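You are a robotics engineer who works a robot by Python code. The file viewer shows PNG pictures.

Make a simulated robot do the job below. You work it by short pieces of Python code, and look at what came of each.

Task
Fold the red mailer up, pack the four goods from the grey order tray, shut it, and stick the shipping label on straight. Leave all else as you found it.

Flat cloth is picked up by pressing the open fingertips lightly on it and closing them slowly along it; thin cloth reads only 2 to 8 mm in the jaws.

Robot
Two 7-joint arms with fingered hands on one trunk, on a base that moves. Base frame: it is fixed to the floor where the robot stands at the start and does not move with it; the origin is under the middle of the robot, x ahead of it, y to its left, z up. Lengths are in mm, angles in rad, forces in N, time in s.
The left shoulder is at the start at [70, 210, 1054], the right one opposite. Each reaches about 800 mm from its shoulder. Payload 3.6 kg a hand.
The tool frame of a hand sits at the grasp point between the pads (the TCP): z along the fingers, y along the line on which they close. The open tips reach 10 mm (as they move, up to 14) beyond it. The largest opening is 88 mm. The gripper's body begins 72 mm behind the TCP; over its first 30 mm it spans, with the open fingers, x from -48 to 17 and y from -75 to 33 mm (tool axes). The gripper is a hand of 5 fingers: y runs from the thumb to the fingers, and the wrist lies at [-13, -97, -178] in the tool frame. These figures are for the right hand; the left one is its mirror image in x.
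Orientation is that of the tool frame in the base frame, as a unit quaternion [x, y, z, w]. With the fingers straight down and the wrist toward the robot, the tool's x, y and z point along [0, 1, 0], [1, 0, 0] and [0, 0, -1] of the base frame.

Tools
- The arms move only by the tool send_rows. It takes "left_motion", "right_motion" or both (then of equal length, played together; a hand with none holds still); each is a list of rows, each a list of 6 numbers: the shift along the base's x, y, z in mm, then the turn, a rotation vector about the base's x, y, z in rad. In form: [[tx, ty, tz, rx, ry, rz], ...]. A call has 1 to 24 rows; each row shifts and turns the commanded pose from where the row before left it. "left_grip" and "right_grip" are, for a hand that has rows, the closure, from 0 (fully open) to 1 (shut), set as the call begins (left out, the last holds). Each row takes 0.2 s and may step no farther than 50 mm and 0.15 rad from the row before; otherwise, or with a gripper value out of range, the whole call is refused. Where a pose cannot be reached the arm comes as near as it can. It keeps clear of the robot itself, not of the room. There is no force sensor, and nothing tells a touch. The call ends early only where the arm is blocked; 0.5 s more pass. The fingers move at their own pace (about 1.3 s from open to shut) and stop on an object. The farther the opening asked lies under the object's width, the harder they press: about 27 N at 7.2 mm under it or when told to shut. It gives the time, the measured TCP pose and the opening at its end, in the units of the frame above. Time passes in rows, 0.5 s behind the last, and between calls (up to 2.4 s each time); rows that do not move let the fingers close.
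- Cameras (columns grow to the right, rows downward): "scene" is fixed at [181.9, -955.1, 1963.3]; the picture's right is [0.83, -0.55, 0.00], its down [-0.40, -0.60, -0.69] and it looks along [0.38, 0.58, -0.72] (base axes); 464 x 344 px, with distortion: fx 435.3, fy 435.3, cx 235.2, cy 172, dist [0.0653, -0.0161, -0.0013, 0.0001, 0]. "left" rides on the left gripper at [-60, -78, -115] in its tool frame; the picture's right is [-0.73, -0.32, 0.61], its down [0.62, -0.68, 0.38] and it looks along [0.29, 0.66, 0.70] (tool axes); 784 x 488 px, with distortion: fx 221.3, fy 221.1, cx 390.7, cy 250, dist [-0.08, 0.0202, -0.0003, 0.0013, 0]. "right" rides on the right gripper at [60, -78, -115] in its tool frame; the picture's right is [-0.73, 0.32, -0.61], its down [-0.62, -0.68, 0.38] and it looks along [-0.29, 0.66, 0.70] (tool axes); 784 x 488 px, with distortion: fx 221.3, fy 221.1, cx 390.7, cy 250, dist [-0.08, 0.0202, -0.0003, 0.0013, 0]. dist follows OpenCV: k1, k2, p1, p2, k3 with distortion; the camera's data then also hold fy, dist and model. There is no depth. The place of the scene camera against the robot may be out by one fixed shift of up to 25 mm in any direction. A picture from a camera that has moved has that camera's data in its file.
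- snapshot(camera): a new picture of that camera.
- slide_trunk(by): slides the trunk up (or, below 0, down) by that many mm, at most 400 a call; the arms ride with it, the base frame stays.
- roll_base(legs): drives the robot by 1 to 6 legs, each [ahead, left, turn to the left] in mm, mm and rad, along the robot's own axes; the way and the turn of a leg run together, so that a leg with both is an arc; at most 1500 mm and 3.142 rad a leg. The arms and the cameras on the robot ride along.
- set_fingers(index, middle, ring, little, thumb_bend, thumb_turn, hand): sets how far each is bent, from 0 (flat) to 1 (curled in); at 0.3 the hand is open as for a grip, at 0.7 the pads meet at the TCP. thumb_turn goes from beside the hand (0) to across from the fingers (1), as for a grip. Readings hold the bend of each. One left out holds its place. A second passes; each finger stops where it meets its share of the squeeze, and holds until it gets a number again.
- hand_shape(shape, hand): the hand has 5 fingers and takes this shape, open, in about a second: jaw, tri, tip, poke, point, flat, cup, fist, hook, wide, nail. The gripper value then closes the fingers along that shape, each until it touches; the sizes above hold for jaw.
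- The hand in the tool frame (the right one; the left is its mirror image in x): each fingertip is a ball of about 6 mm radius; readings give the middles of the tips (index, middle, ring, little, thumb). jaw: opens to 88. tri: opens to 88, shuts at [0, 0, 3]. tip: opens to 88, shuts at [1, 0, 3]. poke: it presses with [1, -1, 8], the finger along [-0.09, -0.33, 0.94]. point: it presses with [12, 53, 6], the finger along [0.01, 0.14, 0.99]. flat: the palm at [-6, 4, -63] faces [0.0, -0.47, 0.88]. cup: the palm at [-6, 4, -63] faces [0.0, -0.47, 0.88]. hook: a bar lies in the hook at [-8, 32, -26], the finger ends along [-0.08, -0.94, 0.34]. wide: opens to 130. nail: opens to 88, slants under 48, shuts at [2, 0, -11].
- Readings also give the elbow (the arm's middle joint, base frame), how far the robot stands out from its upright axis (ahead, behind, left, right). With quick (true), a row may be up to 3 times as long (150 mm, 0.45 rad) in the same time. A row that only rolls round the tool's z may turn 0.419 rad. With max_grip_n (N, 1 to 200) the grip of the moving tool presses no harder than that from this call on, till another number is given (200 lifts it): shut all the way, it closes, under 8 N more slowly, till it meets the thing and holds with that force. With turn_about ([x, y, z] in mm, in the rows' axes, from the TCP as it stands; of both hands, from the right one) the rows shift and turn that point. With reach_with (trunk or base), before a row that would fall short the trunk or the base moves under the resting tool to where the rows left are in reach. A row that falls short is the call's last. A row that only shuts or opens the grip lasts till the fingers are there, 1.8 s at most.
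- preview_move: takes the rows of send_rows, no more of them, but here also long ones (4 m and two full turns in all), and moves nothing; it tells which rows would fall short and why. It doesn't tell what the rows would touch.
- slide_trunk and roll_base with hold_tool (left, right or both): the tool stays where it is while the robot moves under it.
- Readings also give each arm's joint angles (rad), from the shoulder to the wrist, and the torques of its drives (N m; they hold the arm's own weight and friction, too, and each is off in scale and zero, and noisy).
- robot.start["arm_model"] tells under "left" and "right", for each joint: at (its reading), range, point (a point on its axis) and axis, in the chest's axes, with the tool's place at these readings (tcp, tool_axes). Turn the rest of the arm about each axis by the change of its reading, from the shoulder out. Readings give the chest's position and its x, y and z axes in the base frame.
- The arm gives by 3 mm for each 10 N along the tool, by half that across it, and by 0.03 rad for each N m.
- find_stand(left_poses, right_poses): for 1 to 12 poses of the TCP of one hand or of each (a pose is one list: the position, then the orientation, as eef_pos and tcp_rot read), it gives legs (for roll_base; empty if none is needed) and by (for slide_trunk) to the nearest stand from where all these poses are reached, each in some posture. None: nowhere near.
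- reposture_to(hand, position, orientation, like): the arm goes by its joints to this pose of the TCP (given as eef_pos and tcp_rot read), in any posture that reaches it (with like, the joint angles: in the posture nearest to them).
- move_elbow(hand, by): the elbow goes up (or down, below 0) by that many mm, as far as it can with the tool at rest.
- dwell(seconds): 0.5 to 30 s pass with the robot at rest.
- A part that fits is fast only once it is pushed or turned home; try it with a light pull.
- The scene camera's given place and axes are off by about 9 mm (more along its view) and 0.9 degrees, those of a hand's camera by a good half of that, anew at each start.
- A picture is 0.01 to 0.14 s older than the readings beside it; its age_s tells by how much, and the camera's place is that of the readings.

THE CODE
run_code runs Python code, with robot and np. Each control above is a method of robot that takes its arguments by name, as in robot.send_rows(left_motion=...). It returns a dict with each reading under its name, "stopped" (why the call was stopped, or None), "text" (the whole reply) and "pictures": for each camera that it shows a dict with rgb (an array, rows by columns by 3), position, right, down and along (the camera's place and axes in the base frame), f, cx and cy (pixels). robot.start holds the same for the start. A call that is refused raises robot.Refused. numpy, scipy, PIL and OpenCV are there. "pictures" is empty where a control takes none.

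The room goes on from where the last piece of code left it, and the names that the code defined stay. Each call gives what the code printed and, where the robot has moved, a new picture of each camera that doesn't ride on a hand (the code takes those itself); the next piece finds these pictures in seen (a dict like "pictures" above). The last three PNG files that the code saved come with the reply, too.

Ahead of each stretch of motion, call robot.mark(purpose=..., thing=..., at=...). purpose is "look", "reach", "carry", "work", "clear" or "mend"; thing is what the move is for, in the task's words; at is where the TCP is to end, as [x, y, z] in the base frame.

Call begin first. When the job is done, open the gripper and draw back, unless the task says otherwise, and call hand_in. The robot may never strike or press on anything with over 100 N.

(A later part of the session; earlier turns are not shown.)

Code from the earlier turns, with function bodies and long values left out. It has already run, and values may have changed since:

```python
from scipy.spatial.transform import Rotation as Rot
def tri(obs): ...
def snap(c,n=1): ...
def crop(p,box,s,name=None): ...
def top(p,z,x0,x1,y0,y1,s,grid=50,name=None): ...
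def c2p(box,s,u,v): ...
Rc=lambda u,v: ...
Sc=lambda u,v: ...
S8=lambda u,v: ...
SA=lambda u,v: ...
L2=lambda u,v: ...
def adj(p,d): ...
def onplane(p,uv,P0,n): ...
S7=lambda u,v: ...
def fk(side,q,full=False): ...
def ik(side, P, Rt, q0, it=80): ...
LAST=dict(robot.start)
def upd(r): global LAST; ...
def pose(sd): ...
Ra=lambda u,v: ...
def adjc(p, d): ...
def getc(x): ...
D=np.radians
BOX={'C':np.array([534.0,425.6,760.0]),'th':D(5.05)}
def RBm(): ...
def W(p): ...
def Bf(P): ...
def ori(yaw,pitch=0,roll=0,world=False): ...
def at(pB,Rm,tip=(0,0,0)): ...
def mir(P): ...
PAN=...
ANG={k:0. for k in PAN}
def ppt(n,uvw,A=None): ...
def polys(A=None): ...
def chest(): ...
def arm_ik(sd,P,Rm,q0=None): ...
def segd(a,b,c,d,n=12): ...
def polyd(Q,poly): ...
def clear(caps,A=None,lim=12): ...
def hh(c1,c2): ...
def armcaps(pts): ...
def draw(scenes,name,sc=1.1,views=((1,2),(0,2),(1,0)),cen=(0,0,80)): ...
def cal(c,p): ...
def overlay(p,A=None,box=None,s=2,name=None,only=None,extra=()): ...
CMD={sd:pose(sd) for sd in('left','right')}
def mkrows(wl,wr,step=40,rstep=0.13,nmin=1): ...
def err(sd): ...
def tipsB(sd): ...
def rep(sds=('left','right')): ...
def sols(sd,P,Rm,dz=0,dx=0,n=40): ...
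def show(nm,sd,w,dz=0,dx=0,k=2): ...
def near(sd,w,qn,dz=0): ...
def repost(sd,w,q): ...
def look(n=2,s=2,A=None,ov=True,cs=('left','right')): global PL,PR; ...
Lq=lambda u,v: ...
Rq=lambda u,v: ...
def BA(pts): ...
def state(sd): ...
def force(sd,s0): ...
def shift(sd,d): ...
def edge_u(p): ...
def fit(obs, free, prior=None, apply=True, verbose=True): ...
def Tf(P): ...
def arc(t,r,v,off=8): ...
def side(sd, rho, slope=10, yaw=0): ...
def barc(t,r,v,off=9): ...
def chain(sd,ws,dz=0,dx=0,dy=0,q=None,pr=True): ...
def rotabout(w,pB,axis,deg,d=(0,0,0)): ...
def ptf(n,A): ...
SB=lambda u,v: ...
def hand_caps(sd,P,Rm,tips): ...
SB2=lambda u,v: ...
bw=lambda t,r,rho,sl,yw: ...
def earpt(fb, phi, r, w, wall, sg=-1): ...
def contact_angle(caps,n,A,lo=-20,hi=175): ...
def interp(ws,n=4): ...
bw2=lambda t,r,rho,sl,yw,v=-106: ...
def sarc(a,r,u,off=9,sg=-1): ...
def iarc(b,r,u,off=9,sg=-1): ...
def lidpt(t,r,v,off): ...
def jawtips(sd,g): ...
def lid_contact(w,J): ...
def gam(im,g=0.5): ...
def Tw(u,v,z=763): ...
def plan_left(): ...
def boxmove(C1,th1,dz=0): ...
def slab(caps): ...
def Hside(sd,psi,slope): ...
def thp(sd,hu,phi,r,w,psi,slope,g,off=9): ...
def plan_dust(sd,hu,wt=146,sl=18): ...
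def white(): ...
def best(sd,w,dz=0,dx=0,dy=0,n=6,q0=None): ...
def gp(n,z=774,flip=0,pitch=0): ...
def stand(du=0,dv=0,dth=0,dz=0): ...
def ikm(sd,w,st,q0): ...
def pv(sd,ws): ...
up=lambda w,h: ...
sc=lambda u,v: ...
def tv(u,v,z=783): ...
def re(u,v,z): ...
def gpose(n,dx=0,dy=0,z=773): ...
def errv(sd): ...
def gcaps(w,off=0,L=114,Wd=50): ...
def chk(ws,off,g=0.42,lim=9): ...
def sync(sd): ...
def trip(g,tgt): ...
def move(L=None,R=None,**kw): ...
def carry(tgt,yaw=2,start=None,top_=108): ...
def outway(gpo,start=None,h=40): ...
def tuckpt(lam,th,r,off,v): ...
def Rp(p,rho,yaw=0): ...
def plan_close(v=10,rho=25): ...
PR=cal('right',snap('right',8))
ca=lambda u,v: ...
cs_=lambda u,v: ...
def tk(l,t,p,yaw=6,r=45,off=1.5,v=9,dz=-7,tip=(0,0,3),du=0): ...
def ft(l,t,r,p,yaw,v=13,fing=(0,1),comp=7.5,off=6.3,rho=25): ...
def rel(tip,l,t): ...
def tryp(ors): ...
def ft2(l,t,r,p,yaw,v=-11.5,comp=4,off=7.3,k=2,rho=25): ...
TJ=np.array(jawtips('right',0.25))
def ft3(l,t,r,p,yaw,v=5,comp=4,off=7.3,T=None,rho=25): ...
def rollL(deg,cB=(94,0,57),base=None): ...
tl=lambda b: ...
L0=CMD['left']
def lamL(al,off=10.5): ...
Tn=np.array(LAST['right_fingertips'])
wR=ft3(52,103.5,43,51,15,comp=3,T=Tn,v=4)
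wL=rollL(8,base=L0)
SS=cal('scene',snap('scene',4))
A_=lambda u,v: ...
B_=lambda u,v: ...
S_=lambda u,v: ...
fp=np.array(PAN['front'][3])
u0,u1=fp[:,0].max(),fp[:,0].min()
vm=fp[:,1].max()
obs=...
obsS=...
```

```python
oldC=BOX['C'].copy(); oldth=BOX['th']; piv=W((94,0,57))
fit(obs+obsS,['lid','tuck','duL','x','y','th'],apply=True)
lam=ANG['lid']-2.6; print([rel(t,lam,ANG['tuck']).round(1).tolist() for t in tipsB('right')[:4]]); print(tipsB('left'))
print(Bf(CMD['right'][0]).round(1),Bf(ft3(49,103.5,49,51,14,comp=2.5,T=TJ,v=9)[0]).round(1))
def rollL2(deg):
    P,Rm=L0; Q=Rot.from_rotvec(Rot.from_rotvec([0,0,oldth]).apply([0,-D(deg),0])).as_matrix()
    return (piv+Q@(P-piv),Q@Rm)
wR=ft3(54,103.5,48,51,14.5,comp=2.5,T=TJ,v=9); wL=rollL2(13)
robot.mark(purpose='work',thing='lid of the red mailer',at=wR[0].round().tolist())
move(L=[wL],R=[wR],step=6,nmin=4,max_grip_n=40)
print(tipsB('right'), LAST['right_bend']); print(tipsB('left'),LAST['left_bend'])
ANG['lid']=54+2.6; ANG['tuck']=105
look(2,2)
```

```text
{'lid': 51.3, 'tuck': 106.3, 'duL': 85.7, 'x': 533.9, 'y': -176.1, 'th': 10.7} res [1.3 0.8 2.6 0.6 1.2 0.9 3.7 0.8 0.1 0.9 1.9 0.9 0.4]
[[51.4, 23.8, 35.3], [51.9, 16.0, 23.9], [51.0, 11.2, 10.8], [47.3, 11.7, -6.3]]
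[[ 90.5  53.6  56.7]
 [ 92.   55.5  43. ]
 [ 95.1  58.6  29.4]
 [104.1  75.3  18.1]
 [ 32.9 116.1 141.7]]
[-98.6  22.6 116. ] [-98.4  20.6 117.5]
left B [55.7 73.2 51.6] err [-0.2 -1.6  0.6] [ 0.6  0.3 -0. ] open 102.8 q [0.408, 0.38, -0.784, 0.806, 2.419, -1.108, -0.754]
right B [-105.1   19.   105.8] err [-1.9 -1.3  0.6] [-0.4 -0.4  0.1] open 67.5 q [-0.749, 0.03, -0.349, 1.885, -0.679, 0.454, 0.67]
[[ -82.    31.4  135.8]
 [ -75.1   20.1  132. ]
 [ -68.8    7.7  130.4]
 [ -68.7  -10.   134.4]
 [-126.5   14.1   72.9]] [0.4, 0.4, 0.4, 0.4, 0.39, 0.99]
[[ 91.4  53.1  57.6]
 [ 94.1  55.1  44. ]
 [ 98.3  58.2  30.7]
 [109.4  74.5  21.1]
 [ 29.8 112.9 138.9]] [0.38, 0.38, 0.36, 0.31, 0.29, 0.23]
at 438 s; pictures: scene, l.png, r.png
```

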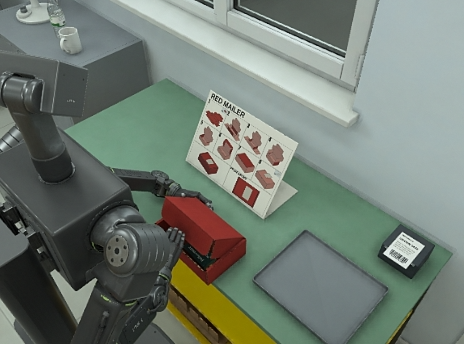

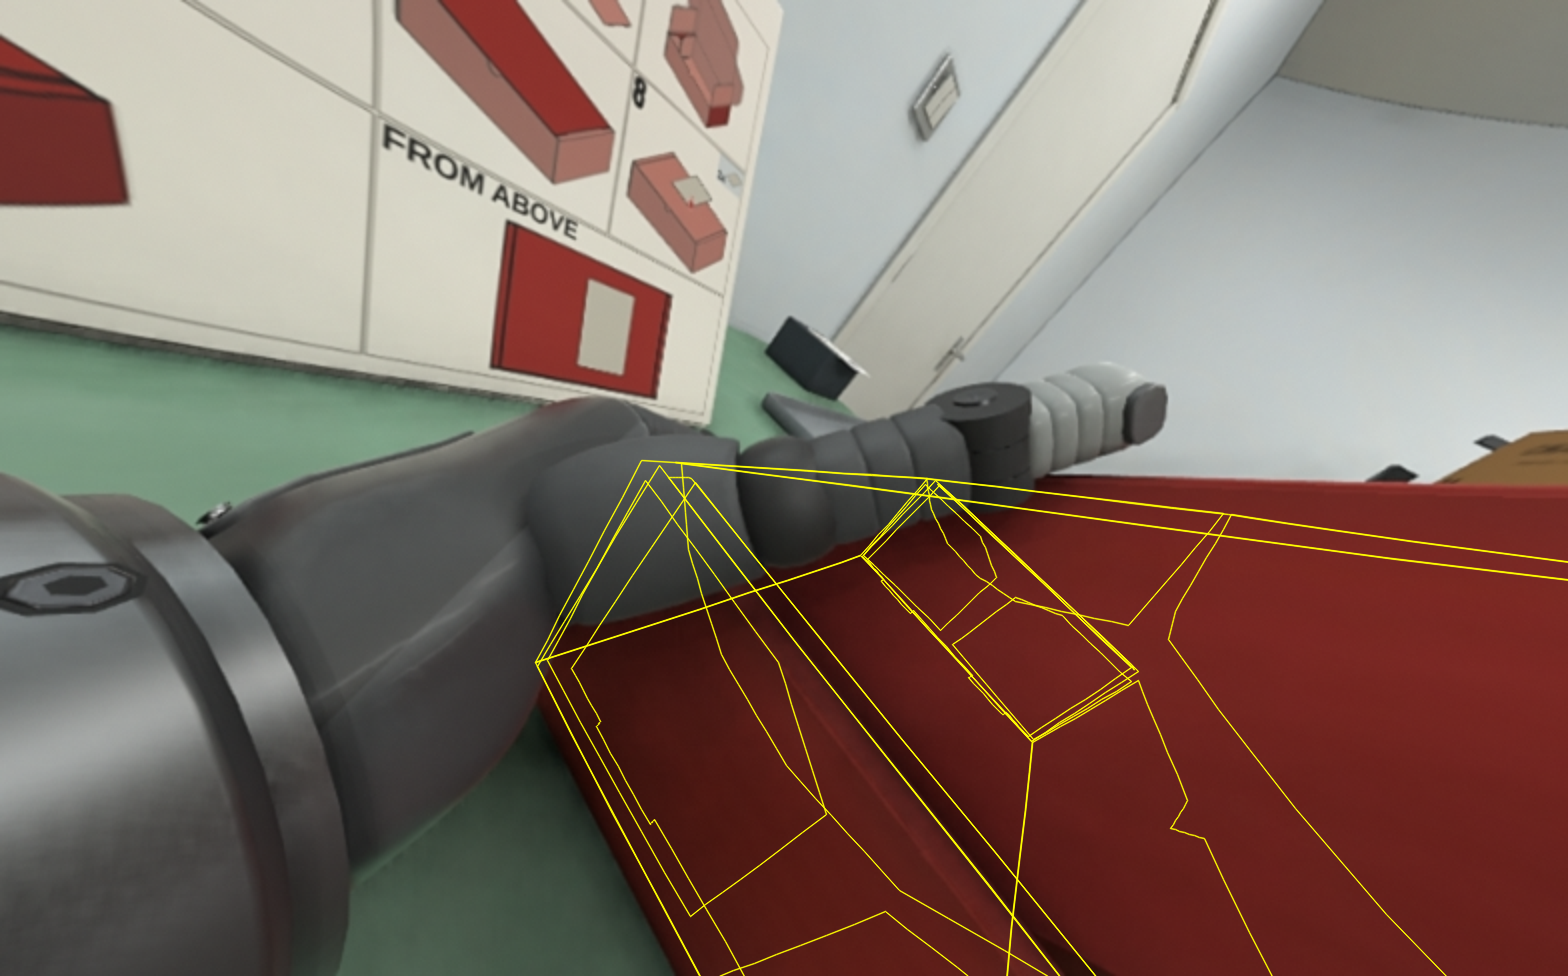

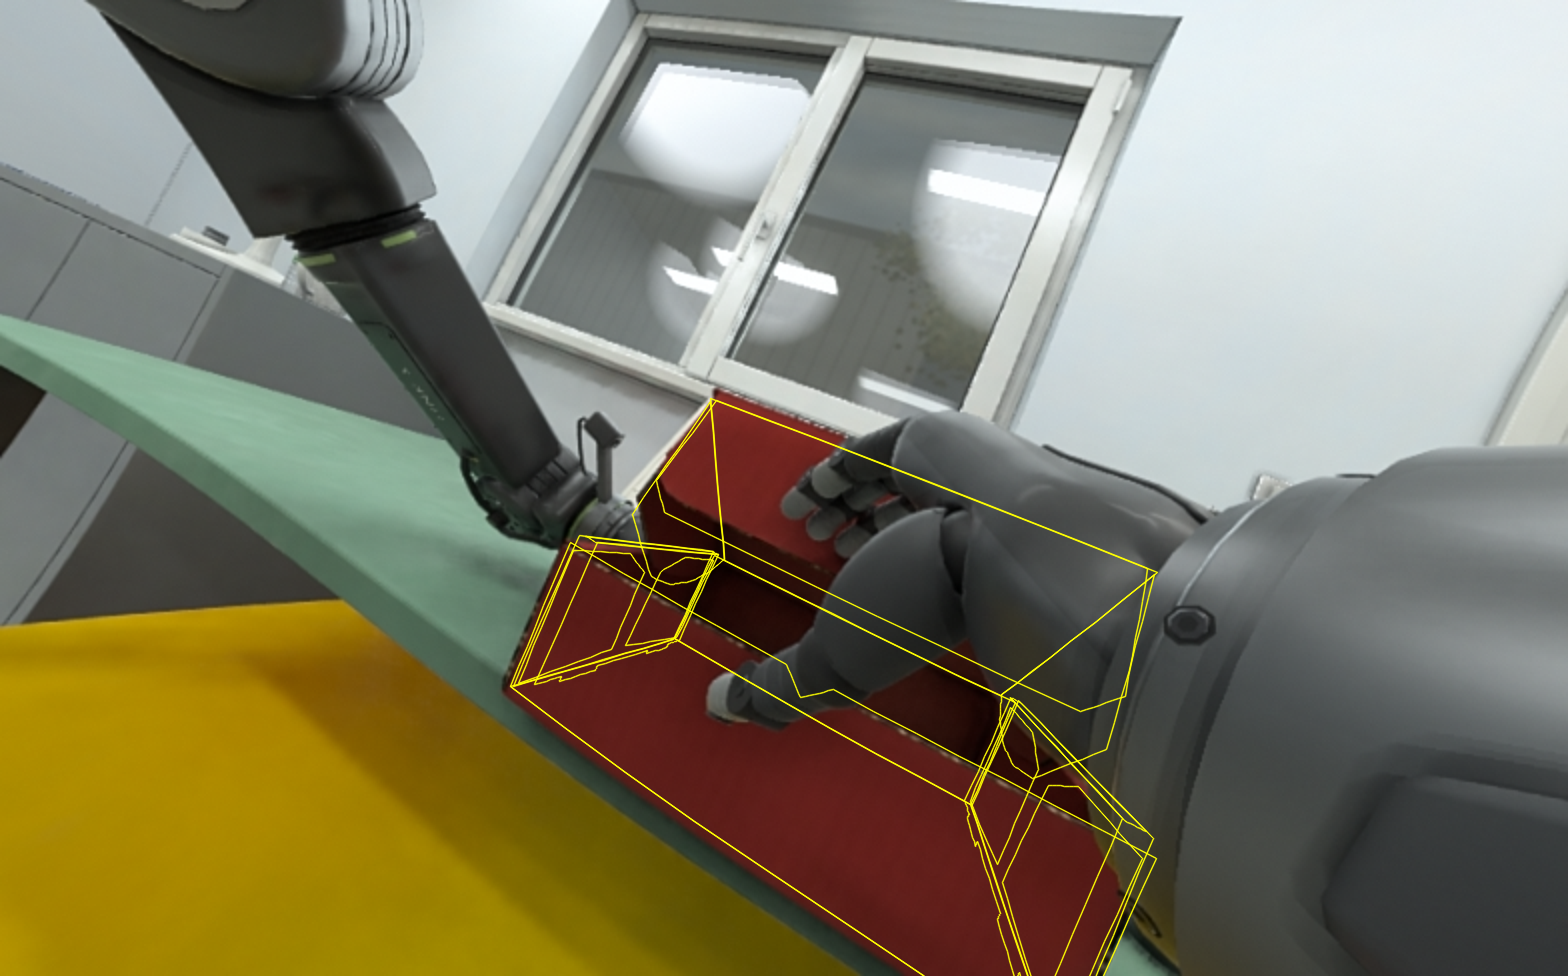

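```python
robot.mark(purpose='work',thing='lid of the red mailer',at=pose('left')[0].round().tolist())
r=upd(robot.set_fingers(hand='left',thumb_bend=0.38,thumb_turn=0.42)); rep()
print(tipsB('right'), LAST['right_bend']); print(tipsB('left'),LAST['left_bend'])
ANG['lid']=57+2.6; ANG['tuck']=105
look(1,2)
```

```text
left B [58.4 73.7 53. ] err [ 2.6 -1.1  2. ] [ 0.7  0.6 -0.2] open 92.9 q [0.414, 0.384, -0.785, 0.81, 2.417, -1.107, -0.742]
right B [-105.3   19.2  105.5] err [-2.1 -1.1  0.3] [-0.4 -0.4  0.1] open 67.5 q [-0.749, 0.026, -0.349, 1.883, -0.679, 0.456, 0.668]
[[ -82.2   31.6  135.5]
 [ -75.2   20.3  131.7]
 [ -69.2    7.2  128.7]
 [ -68.9   -9.7  134.1]
 [-126.7   14.3   72.6]] [0.4, 0.4, 0.41, 0.4, 0.39, 0.99]
[[ 93.7  52.4  58.6]
 [ 96.7  55.5  45.2]
 [100.9  58.6  31.9]
 [112.   75.   22.2]
 [ 30.6 103.6 130.7]] [0.38, 0.38, 0.36, 0.31, 0.02, 0.21]
at 439 s; pictures: scene, l.png, r.png
```

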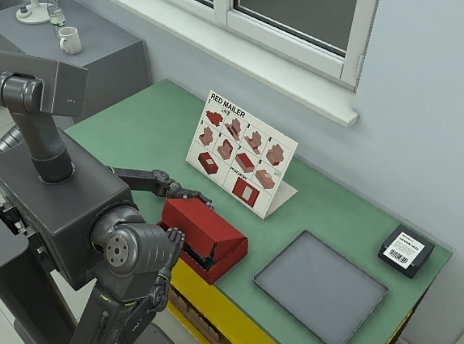

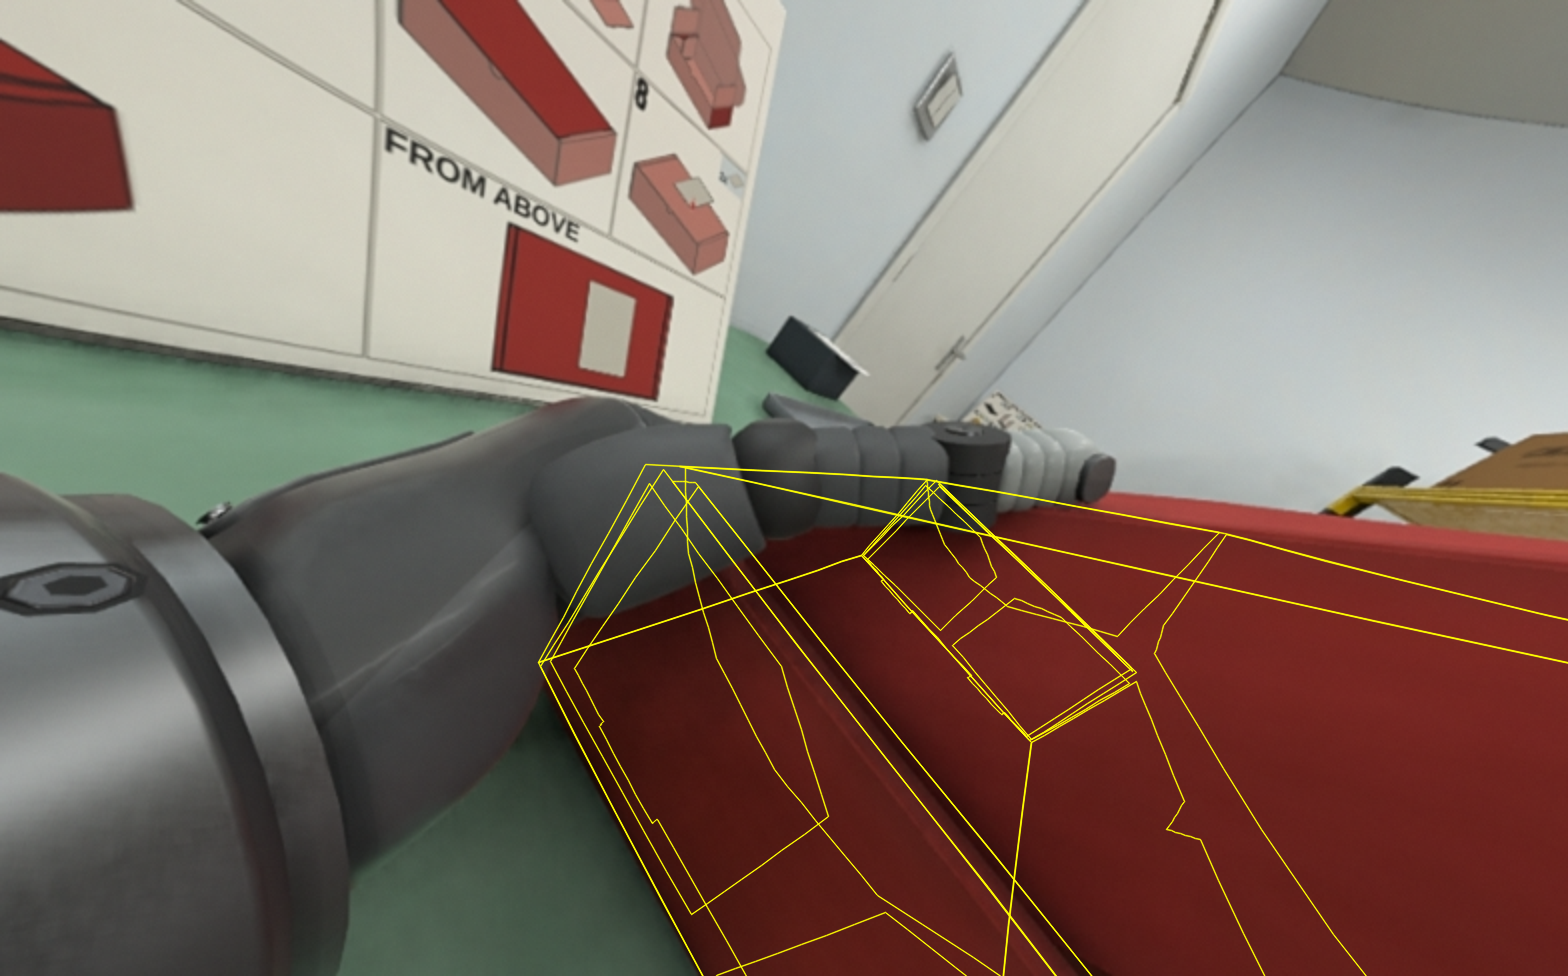

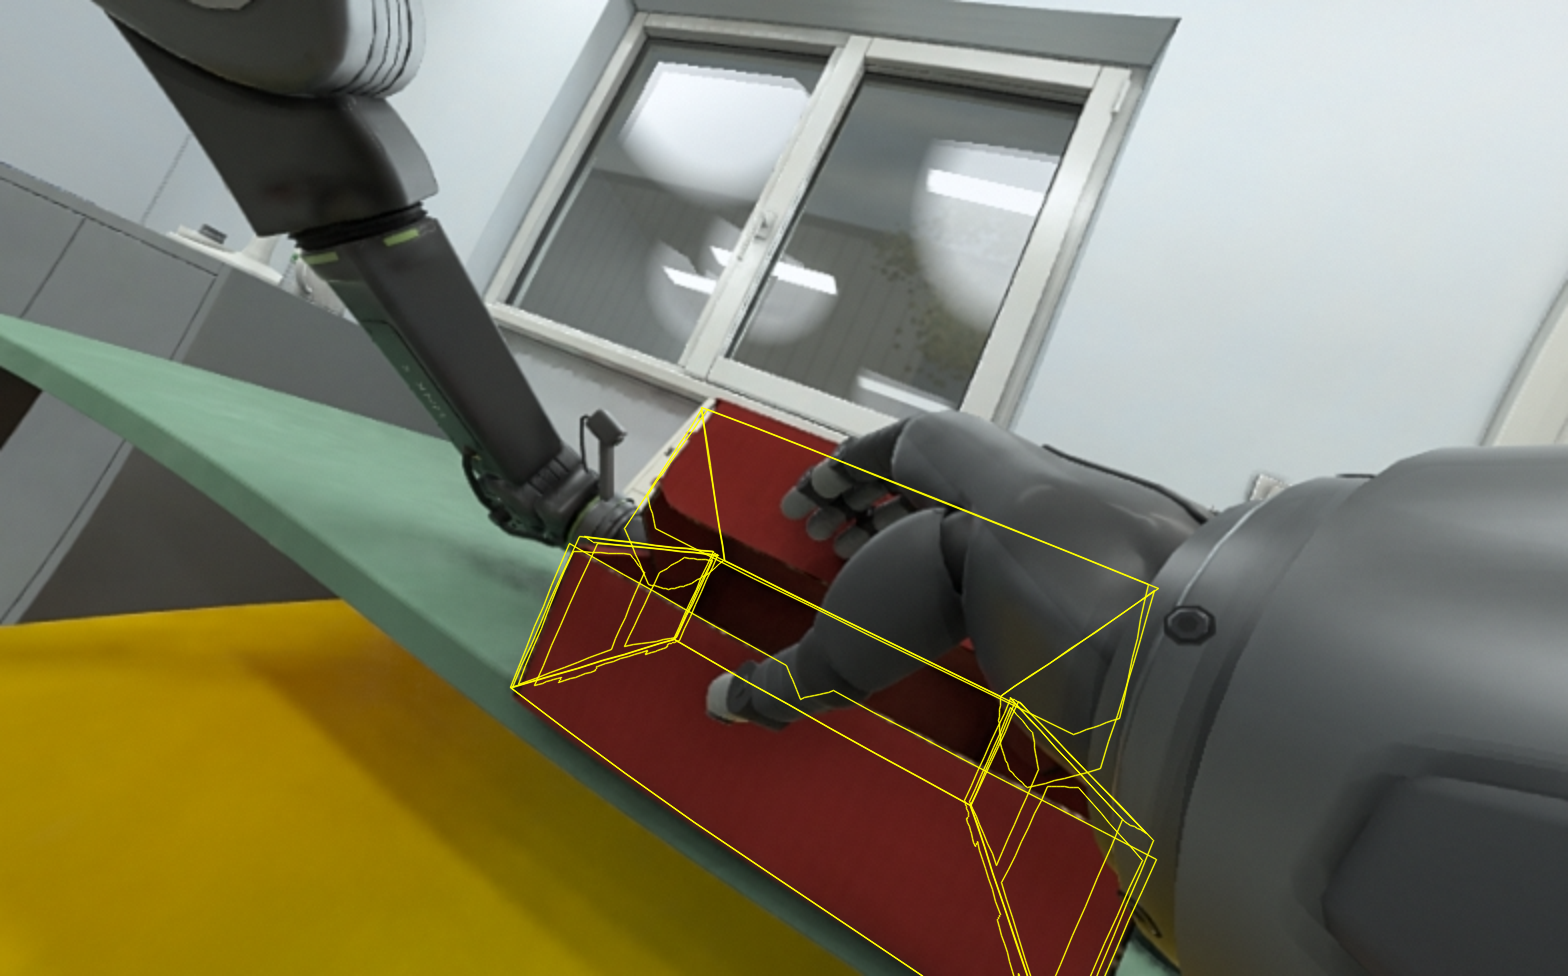

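```python
wR=ft3(61.5,103.5,47,50.5,16,comp=2.5,T=TJ,v=8); wL=rollL2(19)
print(Bf(wR[0]).round(1))
robot.mark(purpose='work',thing='lid of the red mailer',at=wR[0].round().tolist())
move(L=[wL],R=[wR],step=6,nmin=4)
print(tipsB('right'), LAST['right_bend']); print(tipsB('left'),LAST['left_bend'])
ANG['lid']=61.5+2.6; ANG['tuck']=105
look(2,2)
```

```text
[-108.9   18.2   86. ]
left B [59.3 74.6 47.8] err [ 2.6 -0.2  0.8] [0.5 0.7 0. ] open 91.1 q [0.412, 0.353, -0.749, 0.754, 2.419, -1.148, -0.873]
right B [-111.9   17.1   87. ] err [-3.  -1.1  1. ] [-0.2 -0.4 -0.2] open 67.5 q [-0.73, 0.033, -0.335, 1.813, -0.663, 0.508, 0.66]
[[ -88.8   30.   116.9]
 [ -81.7   18.9  113. ]
 [ -75.     6.6  112.2]
 [ -74.6  -11.   115.3]
 [-133.5   11.8   54.3]] [0.4, 0.4, 0.4, 0.4, 0.39, 0.99]
[[ 93.9  53.4  58.8]
 [ 98.2  56.4  44.1]
 [103.8  59.5  31.3]
 [115.7  75.8  22.7]
 [ 24.7 104.3 122.5]] [0.38, 0.38, 0.36, 0.31, 0.36, 0.21]
at 440 s; pictures: scene, l.png, r.png
```

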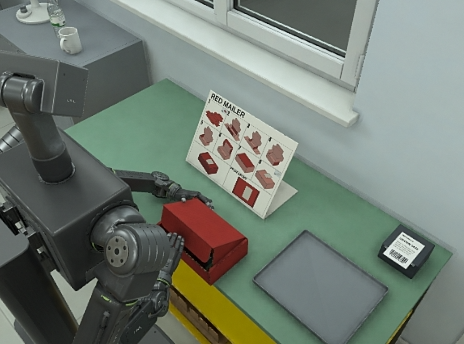

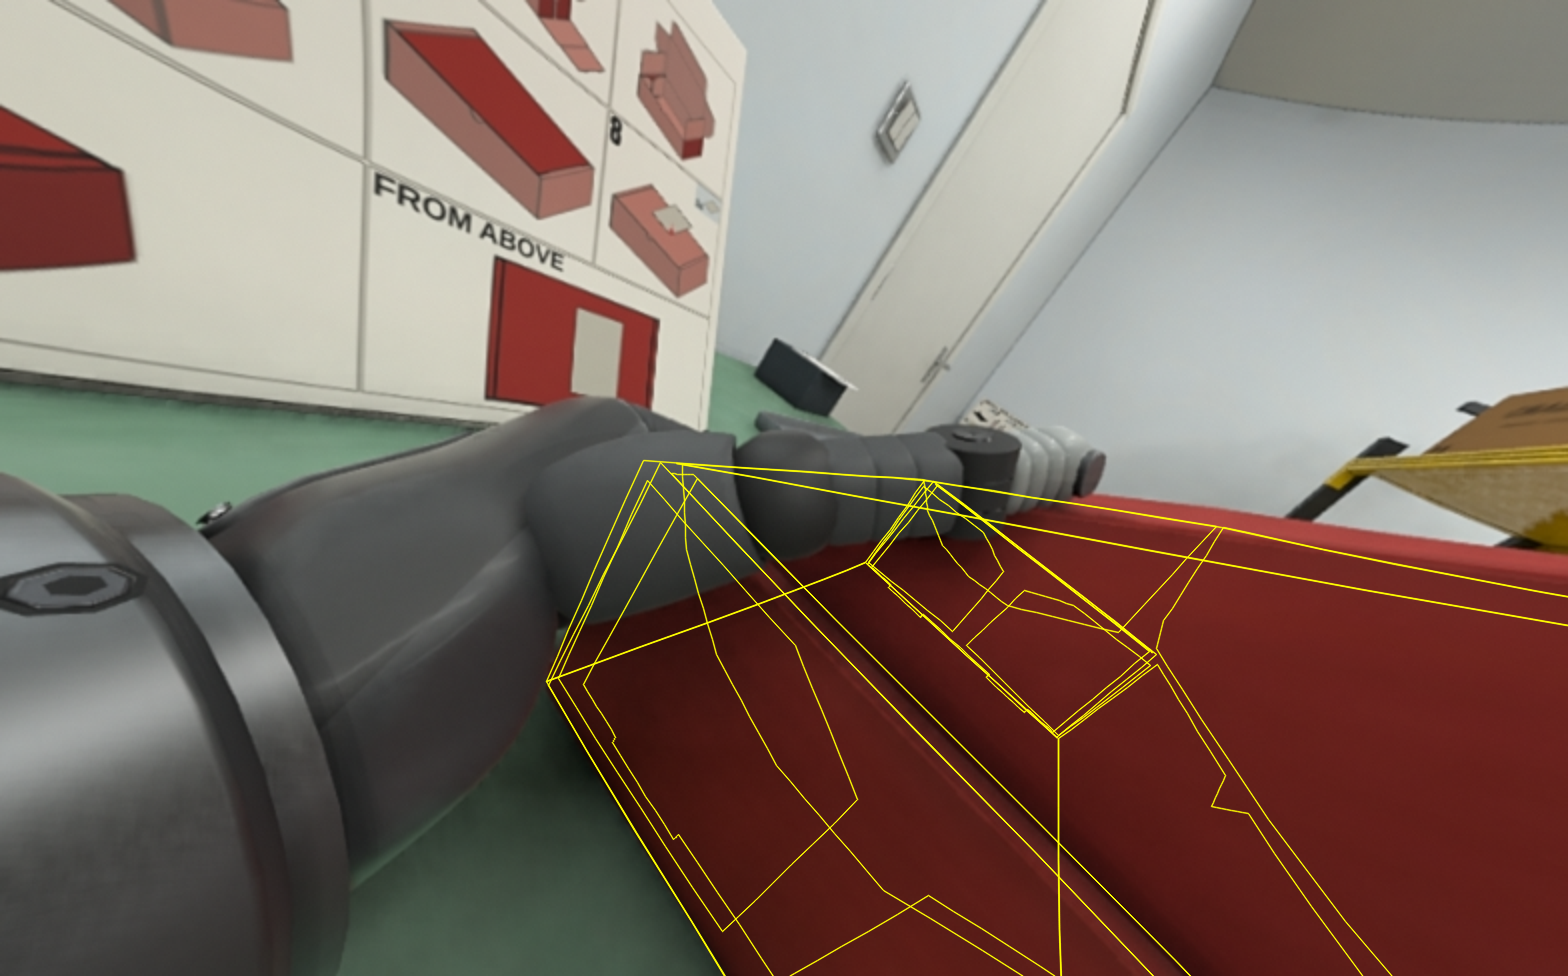

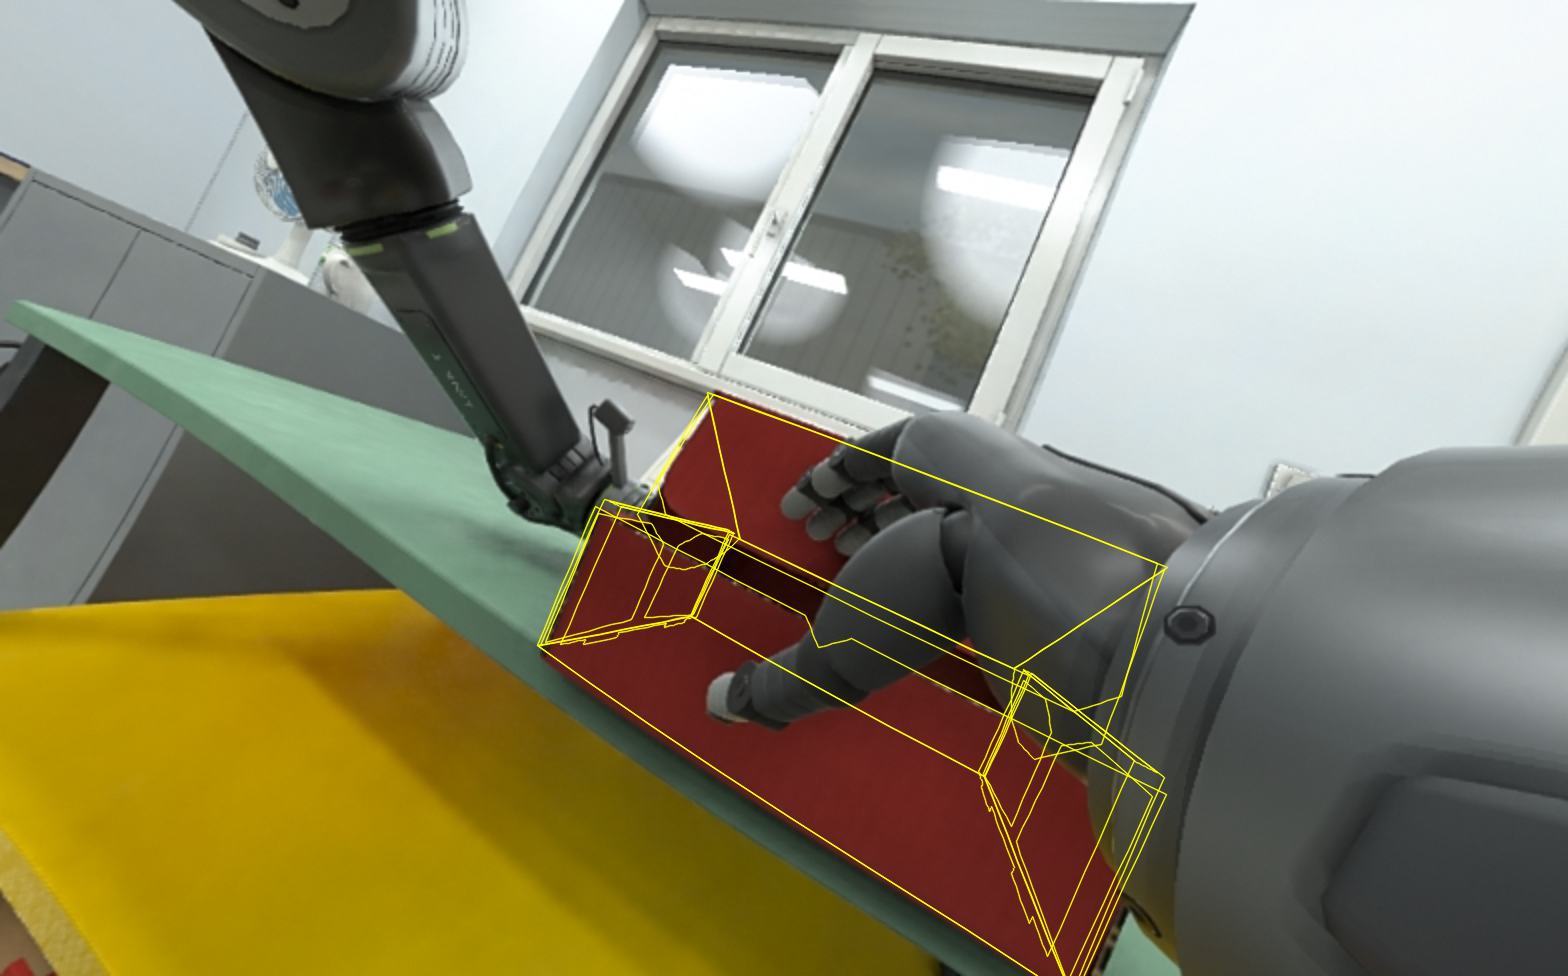

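```python
crop(PR,(255,185,435,345),6,'a.png')
SS=cal('scene',snap('scene',4)); crop(SS,(150,180,260,295),9,'s.png')
```

```text
at 440 s; pictures: a.png, s.png
```

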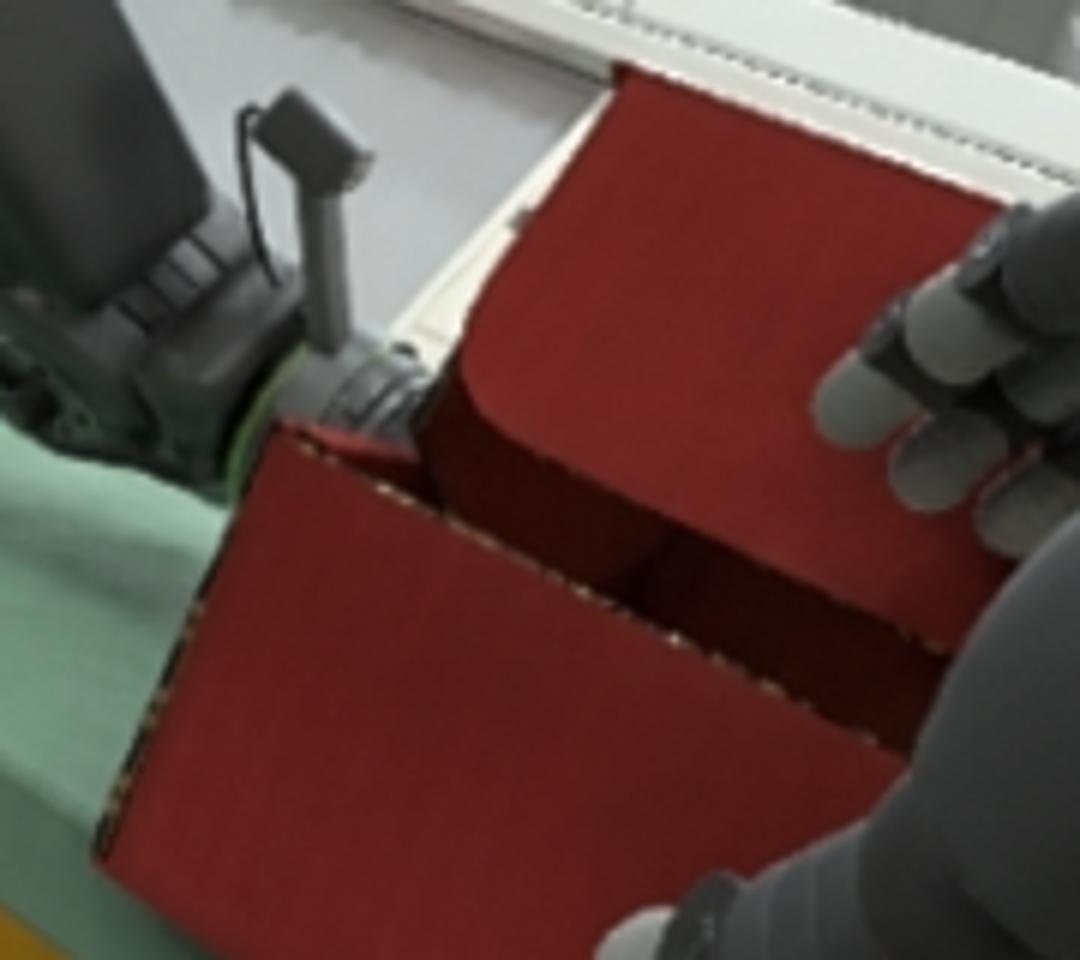

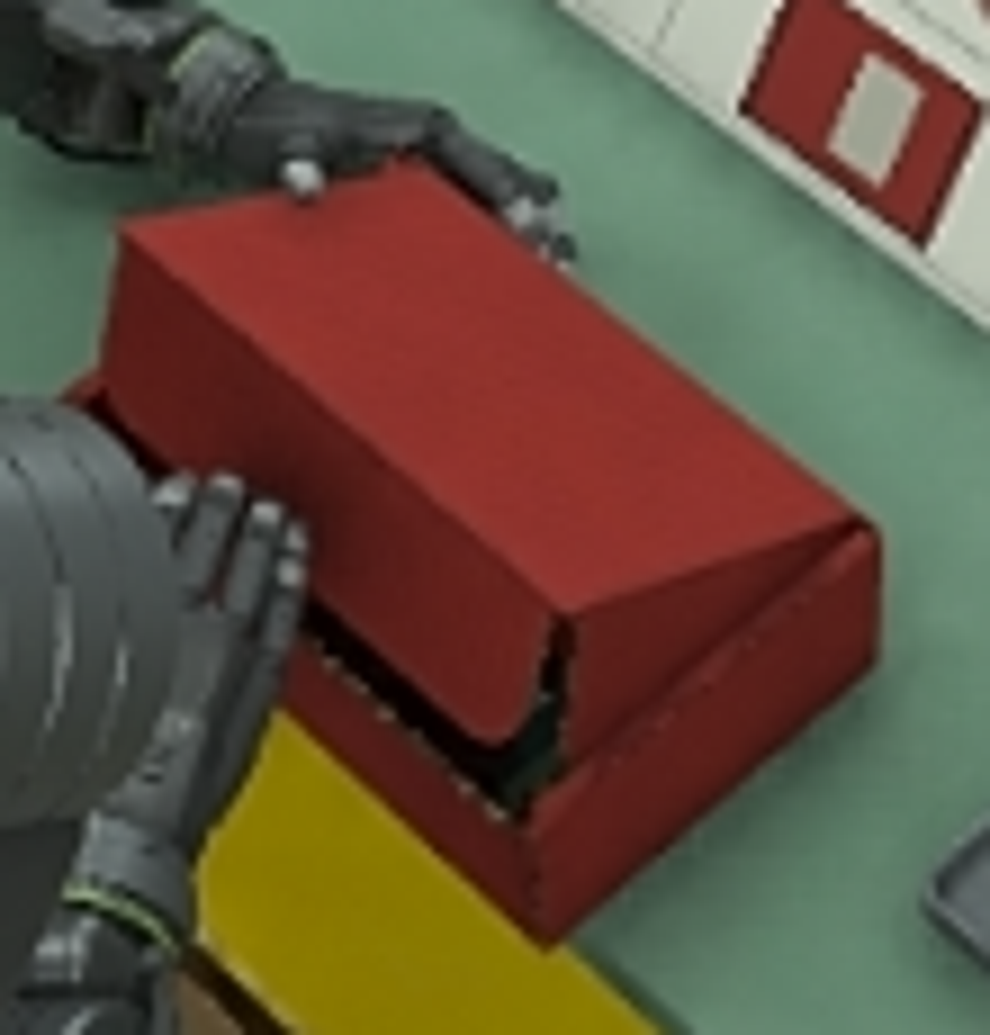

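```python
A_=lambda u,v:c2p((255,185,435,345),6,u,v); S_=lambda u,v:c2p((150,180,260,295),9,u,v)
obs=[(PR,A_(275,425),'front',(u1,vm)),(PR,A_(100,860),'front',(u0+3,vm)),(PR,A_(628,70),'tuck',(321,110)),(PR,A_(415,428),'duL',(288,183)),(PR,A_(497,430),'tuck',(391,96))]
obsS=[(SS,S_(120,225),'lid',(321,114)),(SS,S_(565,618),'lid',(321,-114)),(SS,S_(528,825),'front',(u1,-vm)),(SS,S_(485,742),'tuck',(391,-96)),(SS,S_(862,515),'lid',(160,-114)),(SS,S_(400,158),'lid',(160,114))]
fit(obsS,['lid','tuck','x','y','th'],apply=False)
fit(obs+obsS,['lid','tuck','duL','x','y','th'],apply=True)
lam=ANG['lid']-2.6; print([rel(t,lam,ANG['tuck']).round(1).tolist() for t in tipsB('right')[:4]]); print(ppt('tuck',(391,0)),ppt('front',(u1,50)))
print(Bf(CMD['right'][0]).round(1),Bf(ft3(lam,103.5,48,50.5,15,comp=2.5,T=TJ,v=10)[0]).round(1),Bf(ft3(69.5,102,45,50,16,comp=2.5,T=TJ,v=10)[0]).round(1))
```

```text
{'lid': 63.2, 'tuck': 99.4, 'x': 536.2, 'y': -179.3, 'th': 12.4} res [1.  0.6 0.9 0.3 1.4 3.2]
{'lid': 63.1, 'tuck': 103.8, 'duL': 86.7, 'x': 536.3, 'y': -179.5, 'th': 11.8} res [0.9 0.7 1.7 1.  0.5 0.5 0.6 1.2 1.3 1.  3.6]
[[47.3, 24.9, 35.5], [49.2, 17.1, 24.2], [48.2, 10.8, 11.8], [45.2, 11.6, -5.8]]
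[[-72.044   0.     88.421]] [[-86.135  50.     75.454]]
[-110.2   24.1   86. ] [-108.4   20.9   87.8] [-113.    20.2   66.3]
at 440 s; pictures: none, as the robot has not moved
```

```python
wR=ft3(69.5,104,45,50,16,comp=2.5,T=TJ,v=11); wL=rollL2(27.5)
wRm=ft3(65.5,104.5,46,50.2,15.5,comp=2.5,T=TJ,v=11.5); wLm=rollL2(23.5)
robot.mark(purpose='work',thing='lid of the red mailer',at=wR[0].round().tolist())
move(L=[wLm,wL],R=[wRm,wR],step=5,nmin=2)
print(tipsB('right'), LAST['right_bend']); print(tipsB('left'),LAST['left_bend'])
ANG['lid']=69+2.6; ANG['tuck']=102
look(2,2); SS=cal('scene',snap('scene',4)); crop(SS,(150,180,260,295),9,'s.png')
```

```text
left B [59.5 75.8 43.3] err [ 1.1 -1.6  1.7] [0.8 0.6 0.1] open 90.6 q [0.419, 0.312, -0.702, 0.677, 2.416, -1.204, -1.056]
right B [-114.5   20.4   66.6] err [-3.1 -0.8  0.7] [-0.  -0.3 -0. ] open 67.5 q [-0.695, 0.045, -0.323, 1.735, -0.648, 0.552, 0.661]
[[ -91.2   33.3   96.2]
 [ -84.    22.2   92.3]
 [ -78.     8.7   91. ]
 [ -76.9   -7.7   94.5]
 [-136.5   15.    34.1]] [0.4, 0.4, 0.4, 0.4, 0.39, 0.99]
[[ 91.6  53.9  59.3]
 [ 98.2  56.8  45.4]
 [105.6  59.7  33.6]
 [119.   75.8  26.9]
 [ 15.8 105.8 111.8]] [0.38, 0.38, 0.36, 0.31, 0.36, 0.22]
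at 442 s; pictures: scene, l.png, r.png, s.png
```

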